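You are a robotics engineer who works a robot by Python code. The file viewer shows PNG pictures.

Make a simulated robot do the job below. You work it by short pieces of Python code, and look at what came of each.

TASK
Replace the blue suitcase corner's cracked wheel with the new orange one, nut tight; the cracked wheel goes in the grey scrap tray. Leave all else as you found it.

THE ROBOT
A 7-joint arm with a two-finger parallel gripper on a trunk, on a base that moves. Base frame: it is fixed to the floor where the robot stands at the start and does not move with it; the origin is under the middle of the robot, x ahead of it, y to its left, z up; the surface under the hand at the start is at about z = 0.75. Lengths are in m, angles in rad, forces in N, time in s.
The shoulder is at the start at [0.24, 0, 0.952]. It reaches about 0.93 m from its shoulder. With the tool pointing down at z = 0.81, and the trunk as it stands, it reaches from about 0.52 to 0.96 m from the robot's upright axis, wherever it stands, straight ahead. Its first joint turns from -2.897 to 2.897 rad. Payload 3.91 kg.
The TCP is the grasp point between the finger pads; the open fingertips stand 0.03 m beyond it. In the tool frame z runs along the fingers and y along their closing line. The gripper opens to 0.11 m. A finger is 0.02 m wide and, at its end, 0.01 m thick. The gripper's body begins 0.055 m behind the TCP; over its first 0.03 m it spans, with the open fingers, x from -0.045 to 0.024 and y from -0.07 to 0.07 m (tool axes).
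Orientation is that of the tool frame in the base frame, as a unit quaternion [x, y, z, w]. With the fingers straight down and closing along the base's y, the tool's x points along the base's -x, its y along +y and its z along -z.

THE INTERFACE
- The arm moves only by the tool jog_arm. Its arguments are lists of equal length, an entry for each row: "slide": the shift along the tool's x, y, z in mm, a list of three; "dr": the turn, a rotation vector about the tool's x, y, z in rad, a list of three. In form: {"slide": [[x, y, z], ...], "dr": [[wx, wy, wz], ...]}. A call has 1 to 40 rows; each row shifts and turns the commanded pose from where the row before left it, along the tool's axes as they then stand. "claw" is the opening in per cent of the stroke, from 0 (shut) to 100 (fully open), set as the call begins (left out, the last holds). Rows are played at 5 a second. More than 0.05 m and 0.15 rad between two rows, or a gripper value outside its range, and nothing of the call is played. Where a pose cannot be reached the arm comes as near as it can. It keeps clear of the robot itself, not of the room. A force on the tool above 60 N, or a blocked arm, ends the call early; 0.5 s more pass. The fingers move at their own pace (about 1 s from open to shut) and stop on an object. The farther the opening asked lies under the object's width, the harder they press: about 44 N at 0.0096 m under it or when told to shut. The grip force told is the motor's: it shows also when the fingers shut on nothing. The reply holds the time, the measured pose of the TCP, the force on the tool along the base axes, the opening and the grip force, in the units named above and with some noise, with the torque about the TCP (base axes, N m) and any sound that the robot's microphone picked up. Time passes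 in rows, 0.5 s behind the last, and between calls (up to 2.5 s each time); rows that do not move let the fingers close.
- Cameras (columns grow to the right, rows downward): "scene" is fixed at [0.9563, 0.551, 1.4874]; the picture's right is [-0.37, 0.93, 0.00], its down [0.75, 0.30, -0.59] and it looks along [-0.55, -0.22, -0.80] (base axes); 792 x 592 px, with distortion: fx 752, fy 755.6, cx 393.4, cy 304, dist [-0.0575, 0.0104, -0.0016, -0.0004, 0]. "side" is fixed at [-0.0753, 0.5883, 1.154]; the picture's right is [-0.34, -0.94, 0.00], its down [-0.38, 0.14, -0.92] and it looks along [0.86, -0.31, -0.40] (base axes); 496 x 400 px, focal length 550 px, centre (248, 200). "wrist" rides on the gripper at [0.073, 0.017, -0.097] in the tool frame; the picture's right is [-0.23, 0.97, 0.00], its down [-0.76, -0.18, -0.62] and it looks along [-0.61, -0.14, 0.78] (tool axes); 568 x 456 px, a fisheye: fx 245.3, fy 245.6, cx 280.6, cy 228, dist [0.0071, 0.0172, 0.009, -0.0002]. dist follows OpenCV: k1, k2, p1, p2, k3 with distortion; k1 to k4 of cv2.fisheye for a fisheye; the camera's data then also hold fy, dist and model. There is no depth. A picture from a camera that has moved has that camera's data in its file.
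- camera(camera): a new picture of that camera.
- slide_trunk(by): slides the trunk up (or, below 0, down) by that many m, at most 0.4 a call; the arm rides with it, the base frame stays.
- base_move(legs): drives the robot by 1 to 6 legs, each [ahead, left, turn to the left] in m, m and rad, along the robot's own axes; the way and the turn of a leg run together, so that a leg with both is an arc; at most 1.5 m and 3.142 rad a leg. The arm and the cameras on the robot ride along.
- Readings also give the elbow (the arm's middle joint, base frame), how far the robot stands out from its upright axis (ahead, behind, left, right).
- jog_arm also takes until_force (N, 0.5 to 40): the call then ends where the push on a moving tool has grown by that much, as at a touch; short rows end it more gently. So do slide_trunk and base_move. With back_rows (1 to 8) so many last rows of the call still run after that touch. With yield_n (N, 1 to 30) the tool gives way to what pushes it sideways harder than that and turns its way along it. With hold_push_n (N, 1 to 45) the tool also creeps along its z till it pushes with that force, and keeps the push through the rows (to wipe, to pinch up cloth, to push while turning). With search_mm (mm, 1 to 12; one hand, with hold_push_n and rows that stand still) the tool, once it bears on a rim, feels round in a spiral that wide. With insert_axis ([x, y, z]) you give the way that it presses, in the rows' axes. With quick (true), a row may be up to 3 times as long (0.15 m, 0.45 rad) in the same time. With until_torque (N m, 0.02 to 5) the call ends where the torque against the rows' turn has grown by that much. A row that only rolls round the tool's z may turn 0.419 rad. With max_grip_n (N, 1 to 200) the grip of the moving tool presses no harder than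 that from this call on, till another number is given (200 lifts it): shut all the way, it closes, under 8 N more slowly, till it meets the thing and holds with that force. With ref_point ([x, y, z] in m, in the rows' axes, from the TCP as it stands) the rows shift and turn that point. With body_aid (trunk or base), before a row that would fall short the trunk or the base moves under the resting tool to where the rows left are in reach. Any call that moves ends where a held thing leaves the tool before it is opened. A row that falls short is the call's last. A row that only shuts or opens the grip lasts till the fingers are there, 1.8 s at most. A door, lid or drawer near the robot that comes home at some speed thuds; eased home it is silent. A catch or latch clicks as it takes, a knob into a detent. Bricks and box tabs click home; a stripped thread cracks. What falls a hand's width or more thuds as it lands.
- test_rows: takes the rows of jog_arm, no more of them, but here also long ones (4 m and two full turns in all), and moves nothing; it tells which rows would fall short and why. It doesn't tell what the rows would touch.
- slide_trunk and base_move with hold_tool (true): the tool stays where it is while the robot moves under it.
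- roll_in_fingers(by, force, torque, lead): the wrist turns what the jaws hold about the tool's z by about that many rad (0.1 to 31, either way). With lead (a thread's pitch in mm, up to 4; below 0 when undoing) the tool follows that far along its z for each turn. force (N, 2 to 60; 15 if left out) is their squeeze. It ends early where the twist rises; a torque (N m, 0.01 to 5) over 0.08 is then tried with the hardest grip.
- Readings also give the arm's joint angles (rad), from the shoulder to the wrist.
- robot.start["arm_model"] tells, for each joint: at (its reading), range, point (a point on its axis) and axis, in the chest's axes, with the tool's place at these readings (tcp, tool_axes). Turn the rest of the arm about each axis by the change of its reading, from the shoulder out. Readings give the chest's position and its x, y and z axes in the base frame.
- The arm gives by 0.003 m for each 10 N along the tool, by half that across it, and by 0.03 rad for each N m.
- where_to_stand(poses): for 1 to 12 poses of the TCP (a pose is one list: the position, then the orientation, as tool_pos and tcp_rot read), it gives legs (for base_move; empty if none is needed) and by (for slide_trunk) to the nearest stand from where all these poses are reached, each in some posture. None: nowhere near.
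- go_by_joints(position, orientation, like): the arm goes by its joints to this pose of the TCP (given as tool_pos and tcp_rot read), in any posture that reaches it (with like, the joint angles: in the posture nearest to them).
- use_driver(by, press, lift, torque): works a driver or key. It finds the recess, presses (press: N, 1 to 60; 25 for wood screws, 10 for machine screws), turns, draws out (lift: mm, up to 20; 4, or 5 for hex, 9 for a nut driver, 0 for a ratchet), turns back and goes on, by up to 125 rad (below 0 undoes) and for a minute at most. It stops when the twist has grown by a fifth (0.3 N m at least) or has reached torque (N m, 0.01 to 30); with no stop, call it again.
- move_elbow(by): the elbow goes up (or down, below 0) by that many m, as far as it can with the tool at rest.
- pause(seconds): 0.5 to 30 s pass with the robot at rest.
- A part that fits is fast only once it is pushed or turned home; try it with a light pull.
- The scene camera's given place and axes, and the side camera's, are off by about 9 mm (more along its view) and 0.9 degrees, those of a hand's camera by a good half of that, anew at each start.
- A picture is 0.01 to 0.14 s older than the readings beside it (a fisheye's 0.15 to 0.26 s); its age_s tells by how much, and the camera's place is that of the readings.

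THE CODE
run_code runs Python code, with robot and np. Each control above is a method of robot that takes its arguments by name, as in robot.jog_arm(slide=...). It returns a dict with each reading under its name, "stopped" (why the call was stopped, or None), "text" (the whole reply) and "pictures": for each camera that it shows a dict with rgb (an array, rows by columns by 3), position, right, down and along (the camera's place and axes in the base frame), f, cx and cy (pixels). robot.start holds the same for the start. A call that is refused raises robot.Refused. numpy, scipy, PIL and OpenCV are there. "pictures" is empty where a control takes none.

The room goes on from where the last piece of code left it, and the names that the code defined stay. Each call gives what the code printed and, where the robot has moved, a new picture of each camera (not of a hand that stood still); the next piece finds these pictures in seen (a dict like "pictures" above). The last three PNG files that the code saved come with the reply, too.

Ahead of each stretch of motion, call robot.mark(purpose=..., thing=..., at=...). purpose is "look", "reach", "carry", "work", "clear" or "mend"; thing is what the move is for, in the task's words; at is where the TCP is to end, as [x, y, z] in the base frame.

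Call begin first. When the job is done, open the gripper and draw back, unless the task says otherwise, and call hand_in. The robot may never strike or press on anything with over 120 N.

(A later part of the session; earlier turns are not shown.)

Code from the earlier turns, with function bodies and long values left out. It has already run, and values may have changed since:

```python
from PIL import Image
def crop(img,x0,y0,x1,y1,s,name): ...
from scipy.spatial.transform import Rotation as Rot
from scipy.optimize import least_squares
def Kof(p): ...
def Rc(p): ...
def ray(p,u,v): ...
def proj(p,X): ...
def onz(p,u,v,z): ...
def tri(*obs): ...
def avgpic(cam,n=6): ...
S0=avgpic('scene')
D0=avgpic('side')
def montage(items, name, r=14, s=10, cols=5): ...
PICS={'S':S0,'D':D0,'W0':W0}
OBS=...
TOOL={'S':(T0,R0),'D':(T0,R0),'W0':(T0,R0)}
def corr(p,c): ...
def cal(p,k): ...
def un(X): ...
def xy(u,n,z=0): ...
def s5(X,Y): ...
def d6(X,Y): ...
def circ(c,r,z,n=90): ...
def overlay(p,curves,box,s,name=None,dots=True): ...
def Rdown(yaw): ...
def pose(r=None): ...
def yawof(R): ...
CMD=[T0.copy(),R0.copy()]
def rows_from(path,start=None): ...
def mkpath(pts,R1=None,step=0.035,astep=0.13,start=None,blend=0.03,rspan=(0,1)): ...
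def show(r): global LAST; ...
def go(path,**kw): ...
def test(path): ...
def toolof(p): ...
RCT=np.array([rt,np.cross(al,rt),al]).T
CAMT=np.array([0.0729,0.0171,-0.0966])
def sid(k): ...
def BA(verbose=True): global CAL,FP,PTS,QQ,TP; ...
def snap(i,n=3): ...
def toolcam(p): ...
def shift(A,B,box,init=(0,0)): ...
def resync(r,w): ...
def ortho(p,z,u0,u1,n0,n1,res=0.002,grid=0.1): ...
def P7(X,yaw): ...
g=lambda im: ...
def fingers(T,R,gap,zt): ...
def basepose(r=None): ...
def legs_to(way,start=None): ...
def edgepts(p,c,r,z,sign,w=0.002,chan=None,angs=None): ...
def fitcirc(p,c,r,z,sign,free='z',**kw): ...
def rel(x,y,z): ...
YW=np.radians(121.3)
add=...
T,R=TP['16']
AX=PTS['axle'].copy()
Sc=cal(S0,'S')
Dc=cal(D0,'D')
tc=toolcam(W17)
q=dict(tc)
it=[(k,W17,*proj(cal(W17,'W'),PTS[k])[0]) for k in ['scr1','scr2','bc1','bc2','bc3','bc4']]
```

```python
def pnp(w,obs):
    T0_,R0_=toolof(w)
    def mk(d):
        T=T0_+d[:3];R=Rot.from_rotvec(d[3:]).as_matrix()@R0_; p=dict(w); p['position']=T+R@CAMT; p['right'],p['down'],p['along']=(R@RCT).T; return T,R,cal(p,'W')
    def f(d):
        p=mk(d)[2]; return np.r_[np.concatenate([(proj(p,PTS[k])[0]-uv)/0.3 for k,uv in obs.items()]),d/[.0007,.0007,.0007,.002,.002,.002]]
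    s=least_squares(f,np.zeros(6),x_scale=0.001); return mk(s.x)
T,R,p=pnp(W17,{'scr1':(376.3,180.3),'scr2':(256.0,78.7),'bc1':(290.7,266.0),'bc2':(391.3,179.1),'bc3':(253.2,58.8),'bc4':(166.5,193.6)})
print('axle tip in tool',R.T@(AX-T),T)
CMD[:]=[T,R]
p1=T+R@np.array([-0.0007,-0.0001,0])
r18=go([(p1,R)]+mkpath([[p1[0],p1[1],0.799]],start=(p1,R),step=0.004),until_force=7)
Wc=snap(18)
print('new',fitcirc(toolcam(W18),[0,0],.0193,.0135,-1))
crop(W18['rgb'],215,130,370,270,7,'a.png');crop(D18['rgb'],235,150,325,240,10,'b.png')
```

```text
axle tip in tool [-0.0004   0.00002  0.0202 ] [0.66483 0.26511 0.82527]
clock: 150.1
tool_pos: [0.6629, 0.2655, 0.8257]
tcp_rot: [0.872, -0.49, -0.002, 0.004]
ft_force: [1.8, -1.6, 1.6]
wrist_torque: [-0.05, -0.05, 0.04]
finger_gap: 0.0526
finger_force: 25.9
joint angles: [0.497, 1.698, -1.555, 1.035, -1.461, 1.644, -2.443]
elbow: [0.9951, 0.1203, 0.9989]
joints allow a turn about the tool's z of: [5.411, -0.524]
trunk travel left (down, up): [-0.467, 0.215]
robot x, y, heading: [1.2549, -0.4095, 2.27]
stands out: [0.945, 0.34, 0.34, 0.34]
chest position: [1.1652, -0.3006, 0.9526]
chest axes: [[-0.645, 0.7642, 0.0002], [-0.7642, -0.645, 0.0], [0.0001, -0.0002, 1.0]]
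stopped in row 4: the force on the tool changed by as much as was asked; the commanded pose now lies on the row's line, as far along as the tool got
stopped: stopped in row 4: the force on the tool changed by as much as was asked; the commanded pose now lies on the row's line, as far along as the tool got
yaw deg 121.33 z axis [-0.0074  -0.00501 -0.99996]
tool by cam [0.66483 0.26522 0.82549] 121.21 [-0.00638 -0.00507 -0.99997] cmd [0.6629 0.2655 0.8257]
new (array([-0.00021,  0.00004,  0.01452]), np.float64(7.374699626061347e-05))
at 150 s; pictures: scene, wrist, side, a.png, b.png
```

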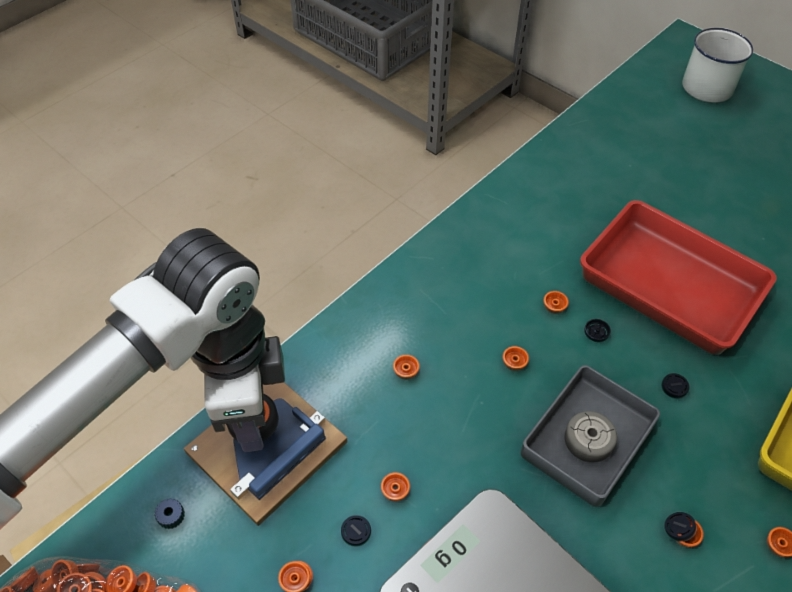

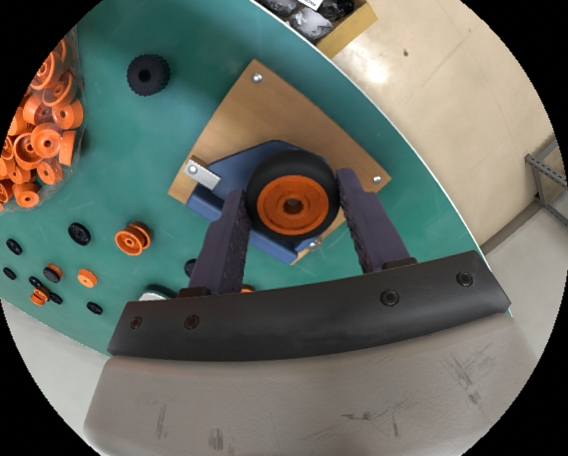

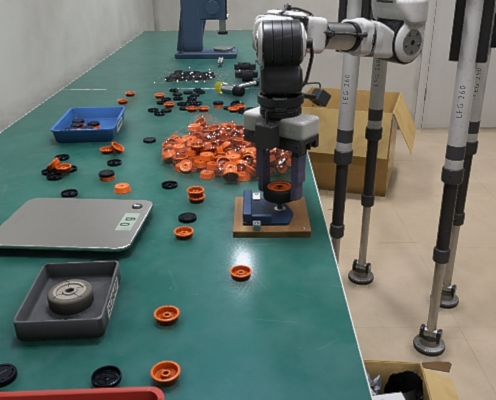

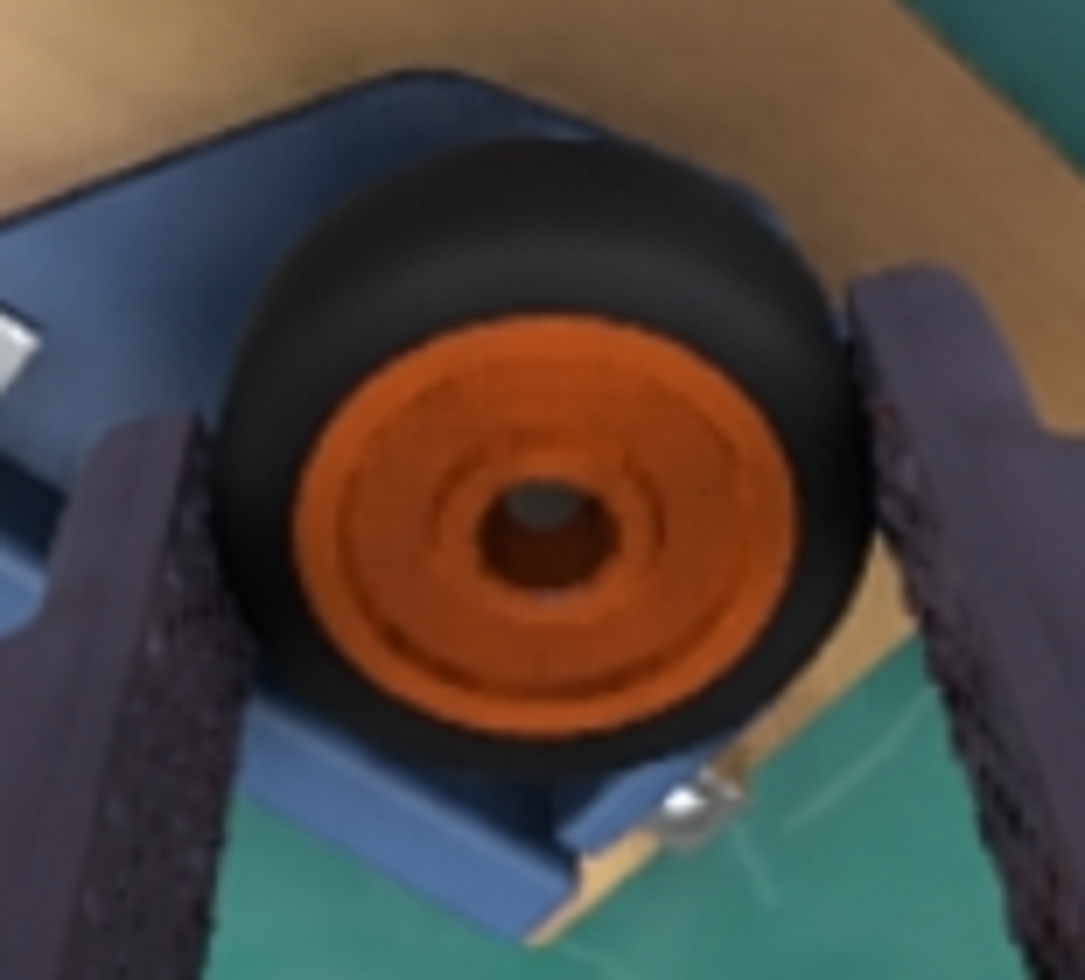

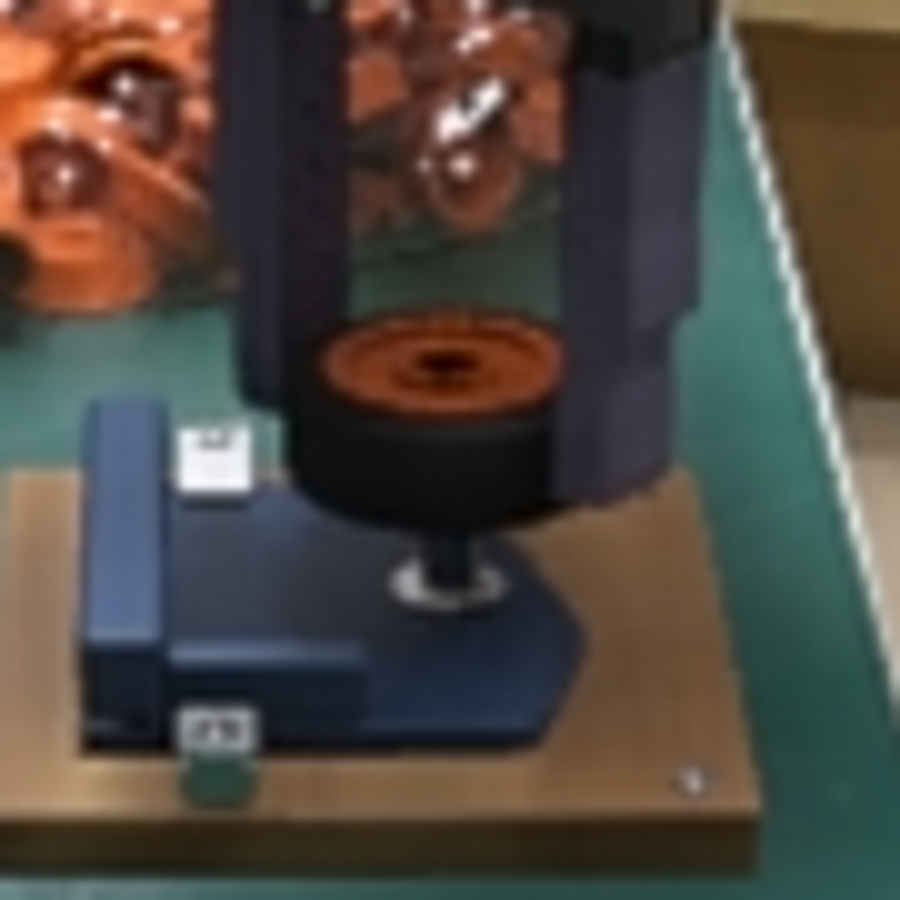

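```python
r=robot.pause(seconds=1.0); print(r['text']); R=pose(r)[1]; print('force in tool',R.T@np.array(r['mean force']))
print('tip',fitcirc(toolcam(W18),[0.0,0],.0032,.0205,-1,free='r',w=0.001,chan=1,angs=np.linspace(np.radians(95),np.radians(290),40)))
print('wheel shift side',shift(D17,D18,(262,180,290,200)))
print('wheel shift scene',shift(S17,S18,(225,395,278,440)))
print('scr',shift(W17,W18,(245,55,275,90)),shift(W17,W18,(365,165,395,195)),shift(W17,W18,(165,155,215,200)))
a=overlay(Dc|{'rgb':g(D18['rgb'])},[circ(AX,.0193,.811),circ(AX,.027,.805),circ(AX,.027,.795),circ(AX,.0052,.811,30),circ(AX,.005,.780,30)],(255,170,305,220),14)
b=overlay(Sc|{'rgb':g(S18['rgb'])},[circ(AX,.0193,.811),circ(AX,.027,.805),circ(AX,.027,.795)],(215,380,285,450),10)
M=Image.new('RGB',(1400,700));M.paste(a,(0,0));M.paste(b,(700,0));M.save('a.png')
a=overlay(Dc|{'rgb':D9['rgb']},[circ(AX,.0032,.805,30),circ(AX,.005,.790,30),circ(AX,.005,.770,30),circ(AX,.009,.770,30)],(265,182,295,217),20)
b=overlay(Sc|{'rgb':S9['rgb']},[circ(AX,.0032,.805,30),circ(AX,.005,.790,30),circ(AX,.005,.770,30),circ(AX,.009,.770,30)],(238,407,268,442),20)
M=Image.new('RGB',(1200,700));M.paste(a,(0,0));M.paste(b,(600,0));M.save('b.png')
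```

```text
clock: 151.1
tool_pos: [0.6629, 0.2655, 0.8257]
tcp_rot: [0.872, -0.49, -0.002, 0.004]
ft_force: [0.4, -1.3, 1.2]
mean force: [1.19, -1.85, 1.33]
wrist_torque: [-0.04, -0.01, 0.04]
finger_gap: 0.0526
finger_force: 25.9
joint angles: [0.497, 1.698, -1.557, 1.035, -1.461, 1.644, -2.443]
elbow: [0.9937, 0.1162, 0.9967]
trunk travel left (down, up): [-0.467, 0.215]
robot x, y, heading: [1.2549, -0.4095, 2.27]
stands out: [0.945, 0.34, 0.34, 0.34]
chest position: [1.1652, -0.3006, 0.9526]
chest axes: [[-0.645, 0.7642, 0.0002], [-0.7642, -0.645, 0.0], [0.0001, -0.0002, 1.0]]
force in tool [ 2.19958 -0.0425  -1.32948]
tip (array([-0.00007,  0.00018,  0.00304]), np.float64(6.551336025721046e-05))
wheel shift side (array([-0.24195, -0.14639]), np.float64(3.812867076654244))
wheel shift scene (array([ 0.58163, -0.12122]), np.float64(4.528752872571779))
scr (array([ 0.24723, -0.95412]), np.float64(3.0387576713740865)) (array([ 0.16994, -0.8615 ]), np.float64(4.320867924223243)) (array([ 0.11302, -0.94004]), np.float64(4.2302931015468594))
at 151 s; pictures: scene, wrist, side, a.png, b.png
```

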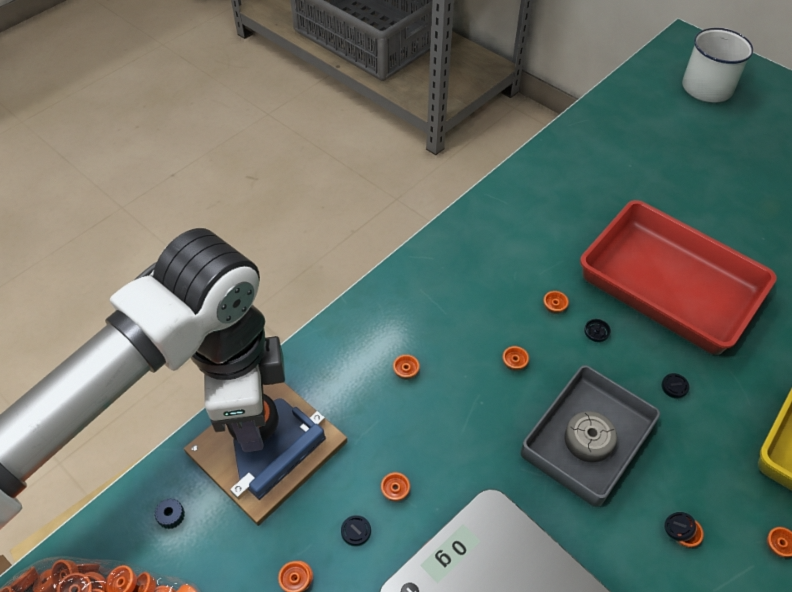

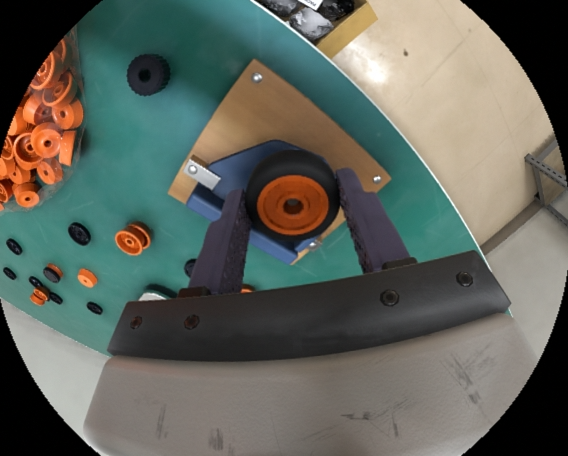

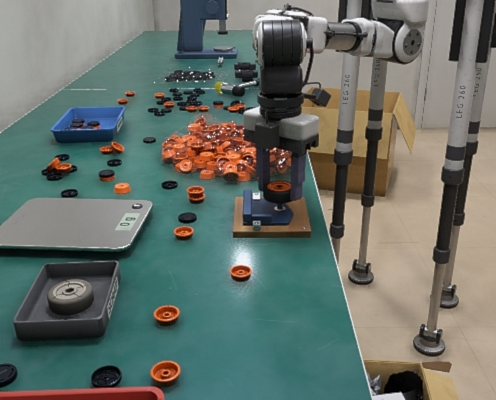

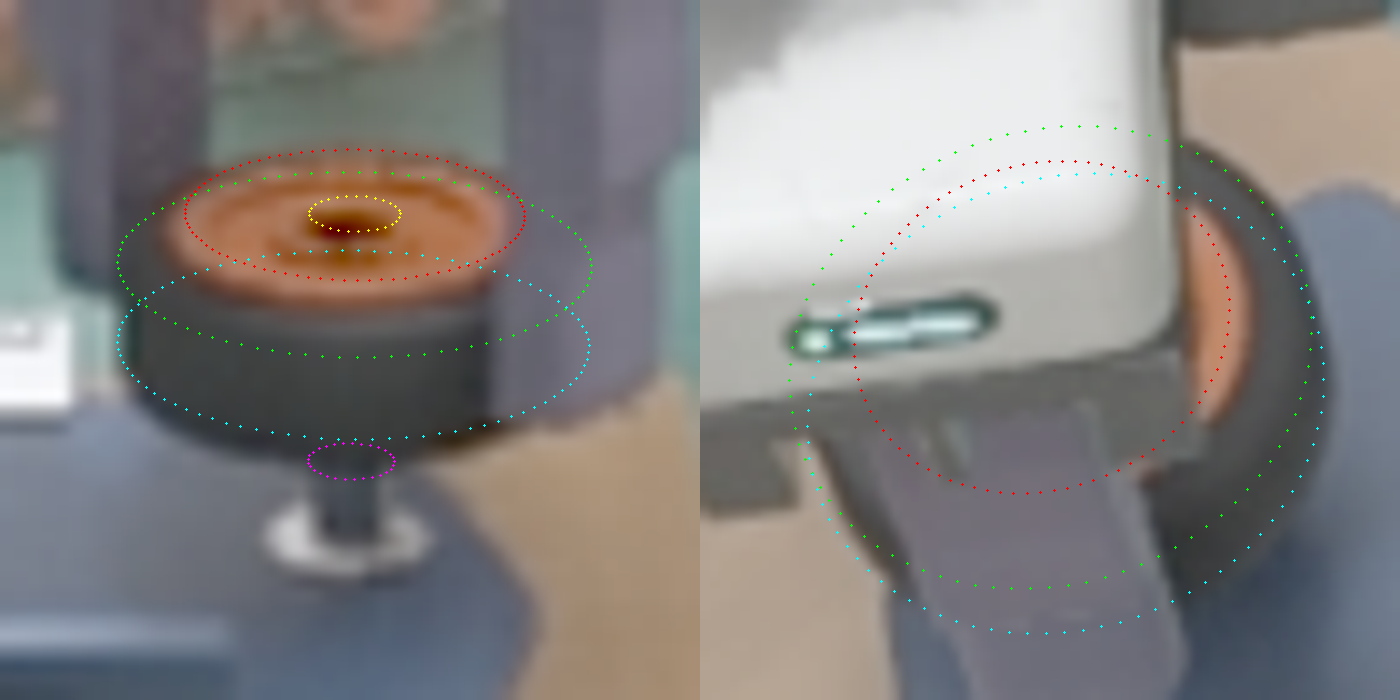

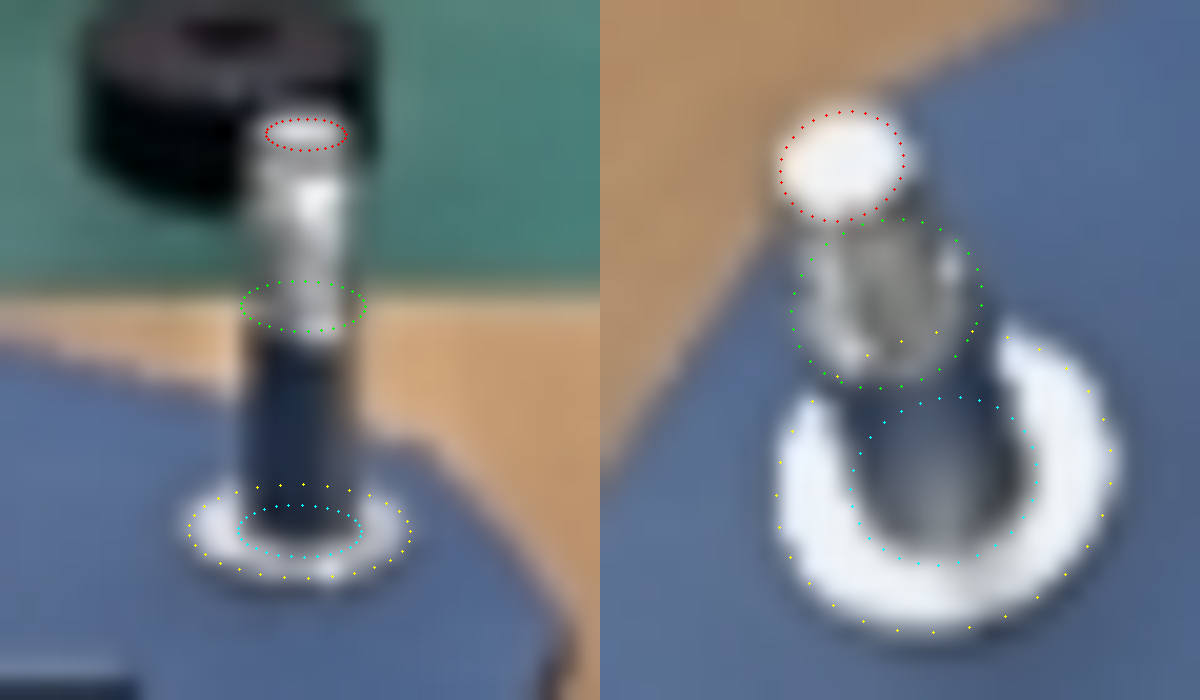

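```python
resync(r18,W18); T,R=CMD
robot.mark(purpose='mend',thing='new orange wheel',at=[AX[0],AX[1],0.806])
p1=T+R@np.array([0.0016,0.0,0])
r19=go([(p1,R)]+mkpath([[p1[0],p1[1],0.799]],start=(p1,R),step=0.004),until_force=7)
Wc=snap(19)
print('new',fitcirc(toolcam(W19),[0,0],.0193,.0135,-1))
crop(W19['rgb'],215,130,370,270,7,'a.png');crop(D19['rgb'],235,150,325,240,10,'b.png')
```

```text
clock: 153.7
tool_pos: [0.6654, 0.265, 0.806]
tcp_rot: [0.872, -0.49, -0.002, 0.003]
ft_force: [1.0, -0.6, 0.3]
wrist_torque: [-0.01, -0.03, 0.01]
finger_gap: 0.0526
finger_force: 26.0
joint angles: [0.508, 1.674, -1.571, 1.059, -1.475, 1.616, -2.433]
elbow: [0.9984, 0.1224, 0.9876]
joints allow a turn about the tool's z of: [5.411, -0.524]
trunk travel left (down, up): [-0.467, 0.215]
robot x, y, heading: [1.255, -0.4095, 2.27]
stands out: [0.944, 0.34, 0.34, 0.34]
chest position: [1.1652, -0.3005, 0.9525]
chest axes: [[-0.645, 0.7642, 0.0001], [-0.7642, -0.645, 0.0], [0.0, -0.0001, 1.0]]
stopped in row 10: the force on the tool changed by as much as was asked; the commanded pose now lies on the row's line, as far along as the tool got
stopped: stopped in row 10: the force on the tool changed by as much as was asked; the commanded pose now lies on the row's line, as far along as the tool got
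yaw deg 121.33 z axis [-0.00642 -0.00327 -0.99997]
tool by cam [0.66501 0.26411 0.80737] 121.25 [-0.0092  -0.00496 -0.99995] cmd [0.6654 0.265  0.806 ]
new (array([-0.00023,  0.00004,  0.01455]), np.float64(7.294716841733592e-05))
at 154 s; pictures: scene, wrist, side, a.png, b.png
```

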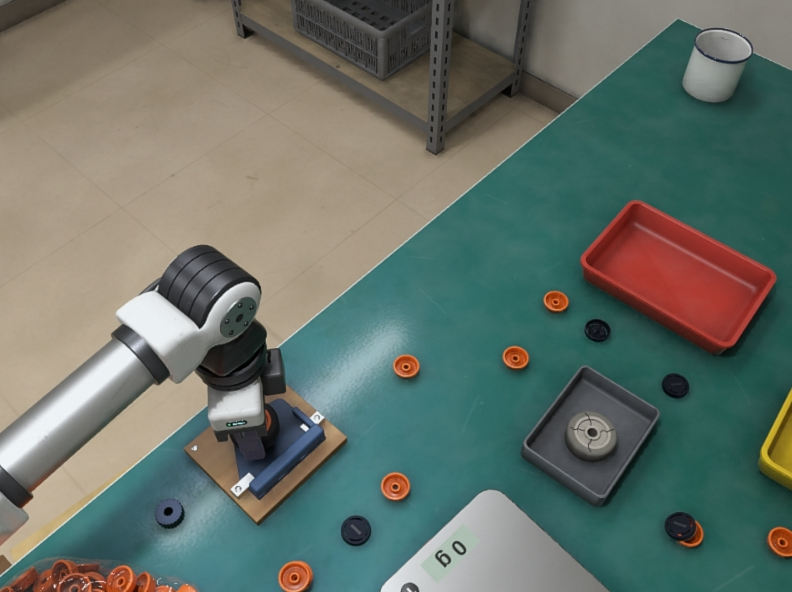

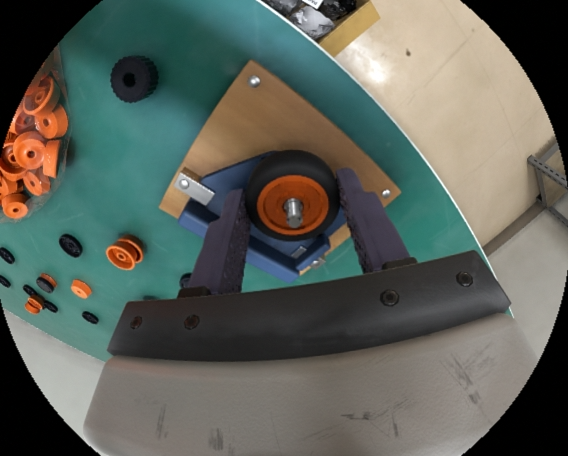

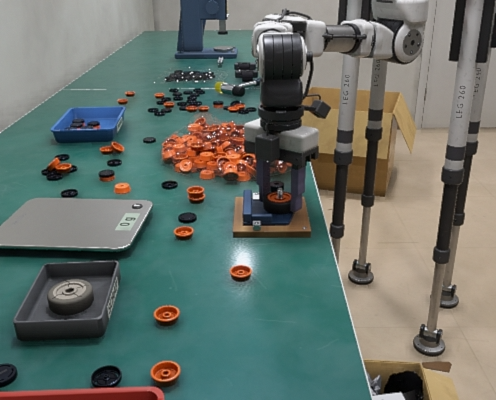

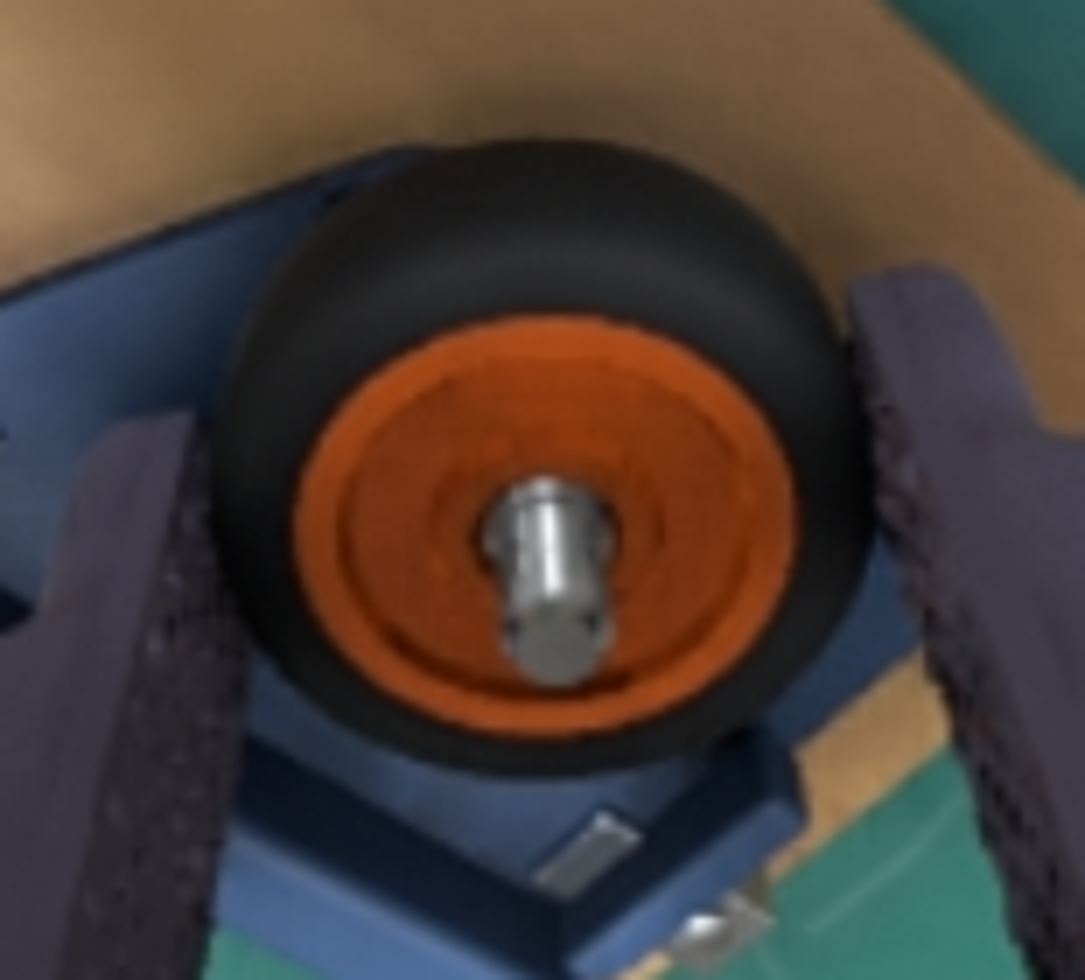

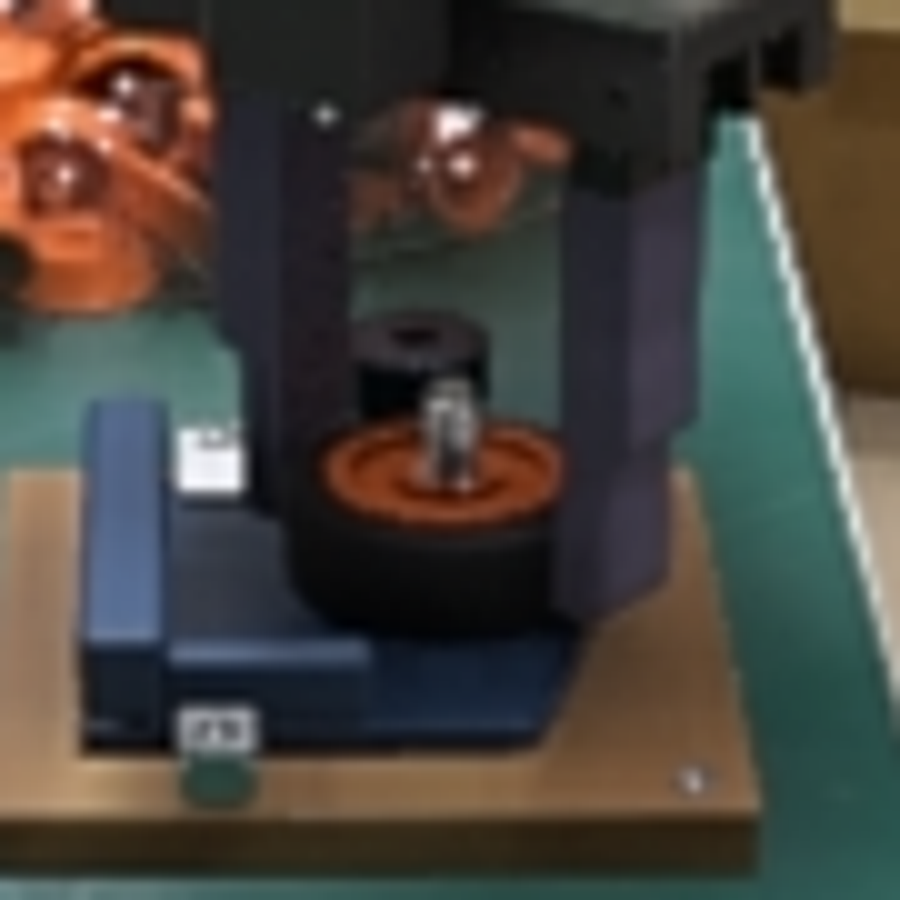

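```python
resync(r19,W19)
NT,e=tri((Sc,167.9,511),(Dc,275.6,183.1),(QQ['W15'],199.6,62.8)); print('nut top',NT,e)
robot.mark(purpose='clear',thing='new orange wheel',at=list(CMD[0]))
go([tuple(CMD)],claw=58)
robot.mark(purpose='reach',thing='nut',at=[NT[0],NT[1],0.7845])
path=mkpath([[CMD[0][0],CMD[0][1],0.858],[NT[0],NT[1],0.85],[NT[0],NT[1],0.803]],Rdown(YW),step=0.025,blend=0.022)
r20=go(path)
Wc=snap(20)
overlay(Wc|{'rgb':g(Wc['rgb'])},[circ(NT,.0138,NT[2]),circ(NT,.0045,NT[2],40),circ(NT,.0138,NT[2]-.012)],(235,125,345,225),11,'a.png')
crop(S20['rgb'],215,390,290,460,12,'b.png')
```

```text
nut top [0.77677 0.22535 0.76475] [0.0004, 0.0003, 0.0001]
clock: 154.4
tool_pos: [0.6652, 0.2644, 0.8052]
tcp_rot: [0.872, -0.49, -0.002, 0.003]
ft_force: [0.4, 0.9, 0.2]
mean force: [-0.09, -0.23, 0.44]
wrist_torque: [0.02, 0.0, 0.0]
finger_gap: 0.0637
finger_force: 0.0
joint angles: [0.508, 1.672, -1.571, 1.059, -1.477, 1.614, -2.431]
elbow: [0.9984, 0.1224, 0.9876]
joints allow a turn about the tool's z of: [5.411, -0.524]
trunk travel left (down, up): [-0.467, 0.215]
robot x, y, heading: [1.2549, -0.4095, 2.27]
stands out: [0.944, 0.34, 0.34, 0.34]
chest position: [1.1652, -0.3005, 0.9526]
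chest axes: [[-0.645, 0.7642, 0.0001], [-0.7642, -0.645, 0.0], [0.0, 0.0, 1.0]]
stopped: None
yaw deg 121.33 z axis [-0.00642 -0.00327 -0.99997]
clock: 157.0
tool_pos: [0.7766, 0.2255, 0.8025]
tcp_rot: [0.872, -0.49, 0.0, 0.0]
ft_force: [0.5, 1.8, -0.5]
wrist_torque: [-0.01, -0.02, 0.02]
finger_gap: 0.0637
finger_force: 0.1
joint angles: [0.869, 1.682, -1.541, 1.578, -1.457, 1.599, -2.274]
elbow: [1.1229, 0.1332, 0.9946]
joints allow a turn about the tool's z of: [5.411, -0.698]
trunk travel left (down, up): [-0.467, 0.215]
robot x, y, heading: [1.2549, -0.4095, 2.27]
stands out: [0.844, 0.34, 0.34, 0.34]
chest position: [1.1651, -0.3004, 0.9526]
chest axes: [[-0.645, 0.7642, -0.0001], [-0.7642, -0.645, 0.0001], [0.0, 0.0001, 1.0]]
stopped: None
yaw deg 121.33 z axis [ 0. -0. -1.]
tool by cam [0.77597 0.22522 0.8029 ] 121.34 [-0.00121 -0.00036 -1.     ] cmd [0.77677 0.22535 0.803  ]
at 157 s; pictures: scene, wrist, side, a.png, b.png
```

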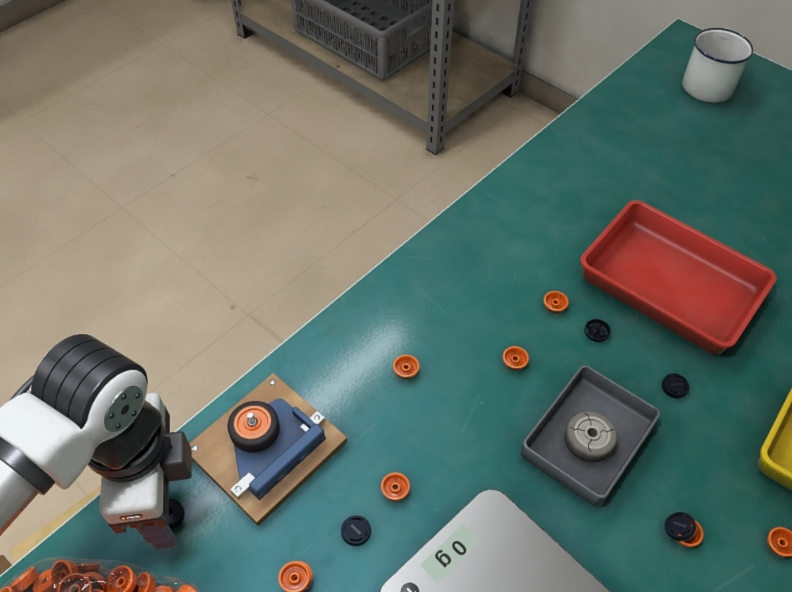

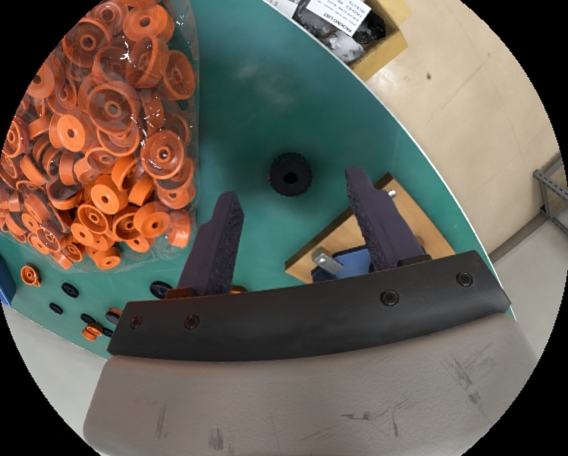

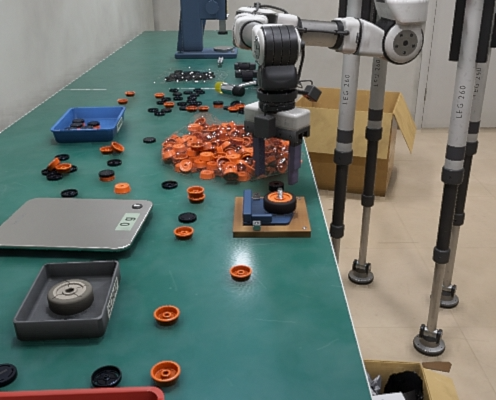

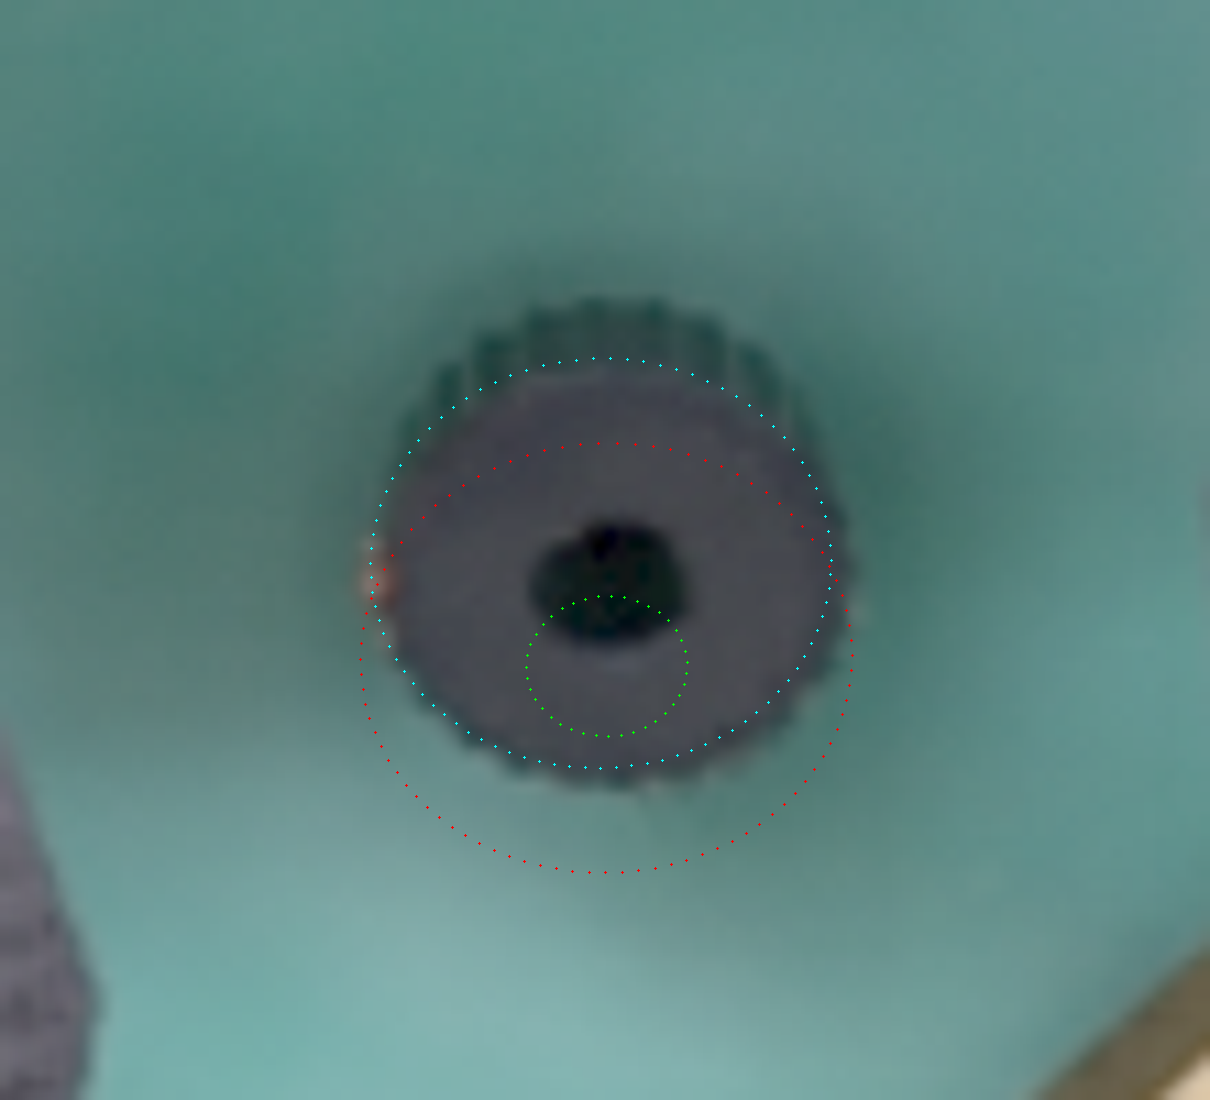

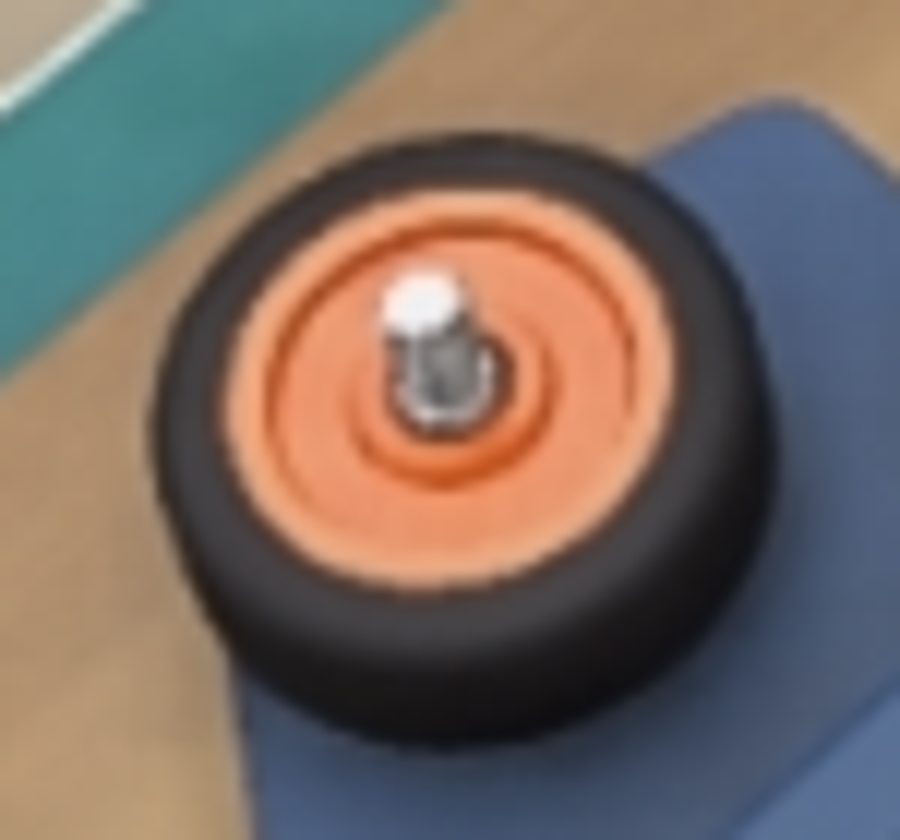

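```python
w=avgpic('wrist',3); print(w['age_s'],W20['age_s'],toolof(w)[0])
it=[(k,ww,*proj(cal(ww,'W'),X)[0]) for ww in (W20,w,W19) for k,X in [('scr2',PTS['scr2']),('bc3',PTS['bc3']),('bc4',PTS['bc4']),('nut',NT)]]
montage(it,'a.png',r=25,s=6,cols=4)
it=[('nut',ww,*proj(c,NT)[0]) for ww,c in ((S9,Sc),(S19,Sc),(S20,Sc),(D9,Dc),(D19,Dc),(D20,Dc))]
montage(it,'b.png',r=20,s=10,cols=3)
T,R=toolof(w)
overlay(Dc|{'rgb':D20['rgb']},[fingers(T,R,.064,T[2]-.03)],(235,140,325,220),11,'c.png')
```

```text
0.221 0.221 [0.77597 0.22522 0.8029 ]
at 157 s; pictures: a.png, b.png, c.png
```

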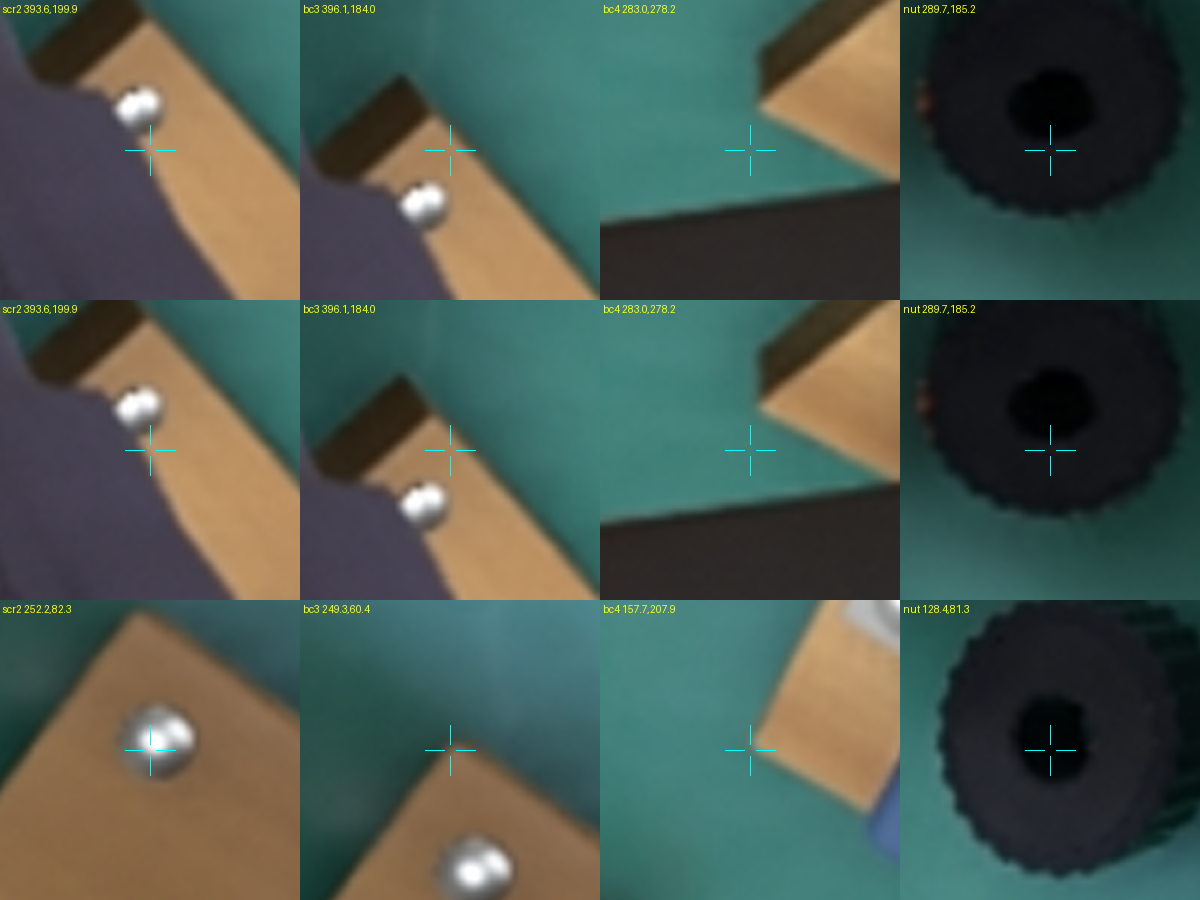

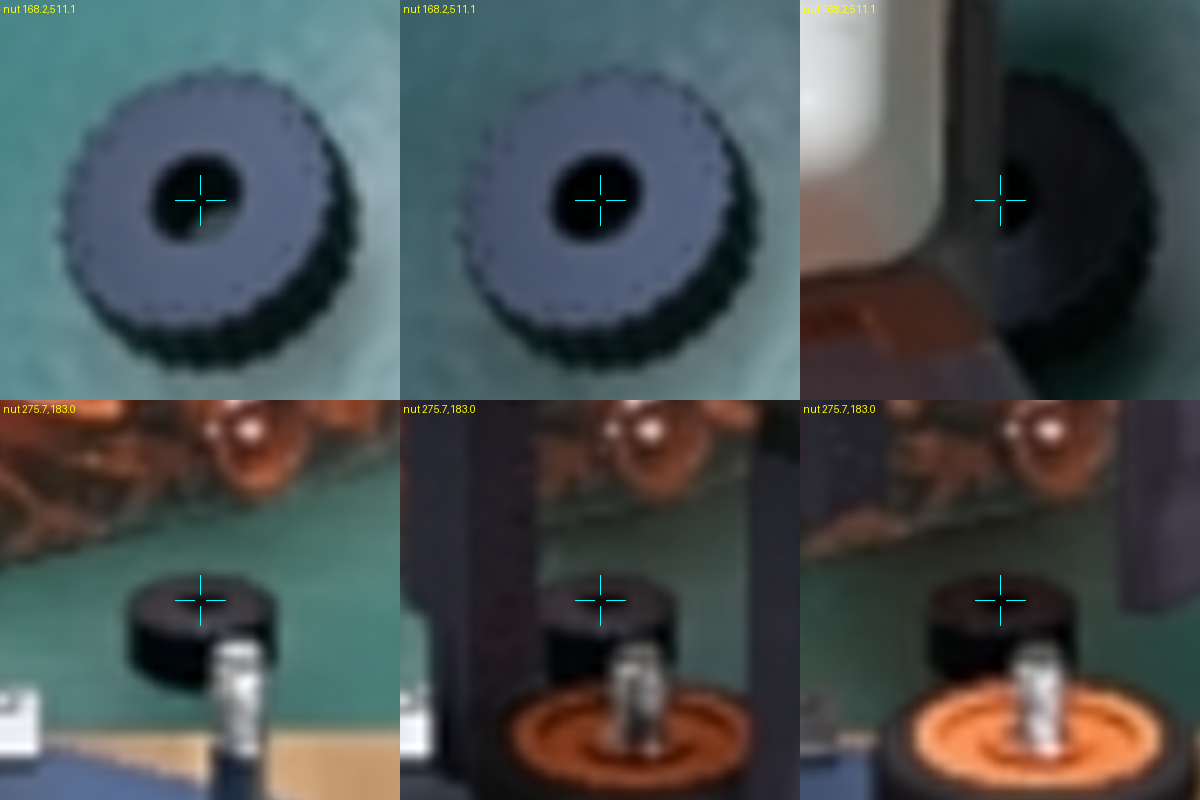

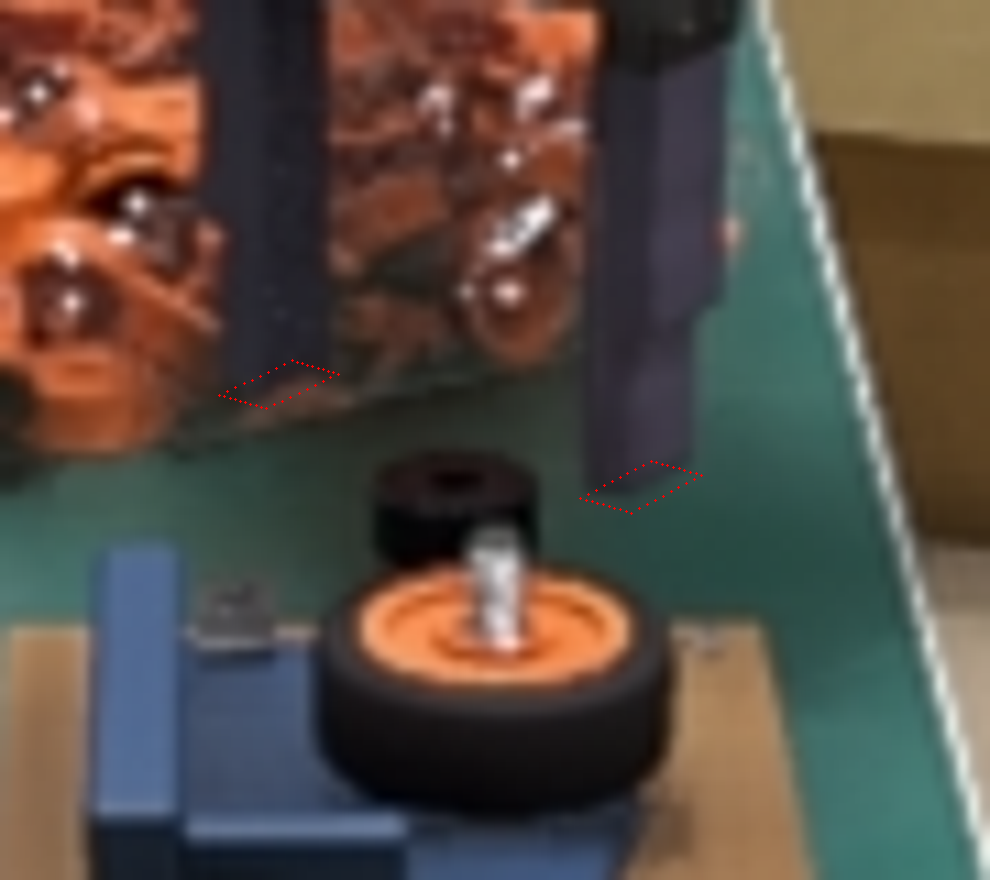

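```python
resync(r20,W20)
path=mkpath([[NT[0],NT[1],0.7845]],Rdown(YW),step=0.009)
r21=go(path+[path[-1]],claw=36)
Wc=snap(21)
overlay(Wc|{'rgb':g(Wc['rgb'])},[circ(NT,.0138,NT[2]),circ(NT,.0045,NT[2],40),circ(NT,.0138,NT[2]-.012)],(245,150,340,240),10,'a.png')
def nutov(w,zt=.020,c=(0,0)): 
    return overlay(toolcam(w)|{'rgb':g(w['rgb'])},[circ(c,.0138,zt),circ(c,.0045,zt,40),circ(c,.0138,zt+.011)],(255,160,330,230),9)
ims=[nutov(W21),nutov(W5),nutov(W6),nutov(W2)]
M=Image.new('RGB',(1350,1260))
for i,im in enumerate(ims): M.paste(im,((i%2)*675,(i//2)*630))
M.save('b.png')
```

```text
clock: 158.1
tool_pos: [0.7769, 0.2266, 0.7841]
tcp_rot: [0.872, -0.49, 0.001, 0.0]
ft_force: [1.1, 0.1, 0.8]
wrist_torque: [-0.01, 0.02, 0.01]
finger_gap: 0.0393
finger_force: 0.2
joint angles: [0.873, 1.66, -1.566, 1.587, -1.48, 1.576, -2.272]
elbow: [1.1288, 0.1354, 0.987]
joints allow a turn about the tool's z of: [5.411, -0.698]
trunk travel left (down, up): [-0.467, 0.215]
robot x, y, heading: [1.255, -0.4095, 2.27]
stands out: [0.844, 0.34, 0.34, 0.34]
chest position: [1.1652, -0.3005, 0.9526]
chest axes: [[-0.645, 0.7642, 0.0], [-0.7642, -0.645, 0.0001], [0.0001, 0.0, 1.0]]
stopped: None
yaw deg 121.33 z axis [ 0.00174 -0.00098 -1.     ]
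tool by cam [0.7765  0.22552 0.78437] 121.33 [ 0.00313  0.00066 -0.99999] cmd [0.77677 0.22535 0.7845 ]
at 158 s; pictures: scene, wrist, side, a.png, b.png
```

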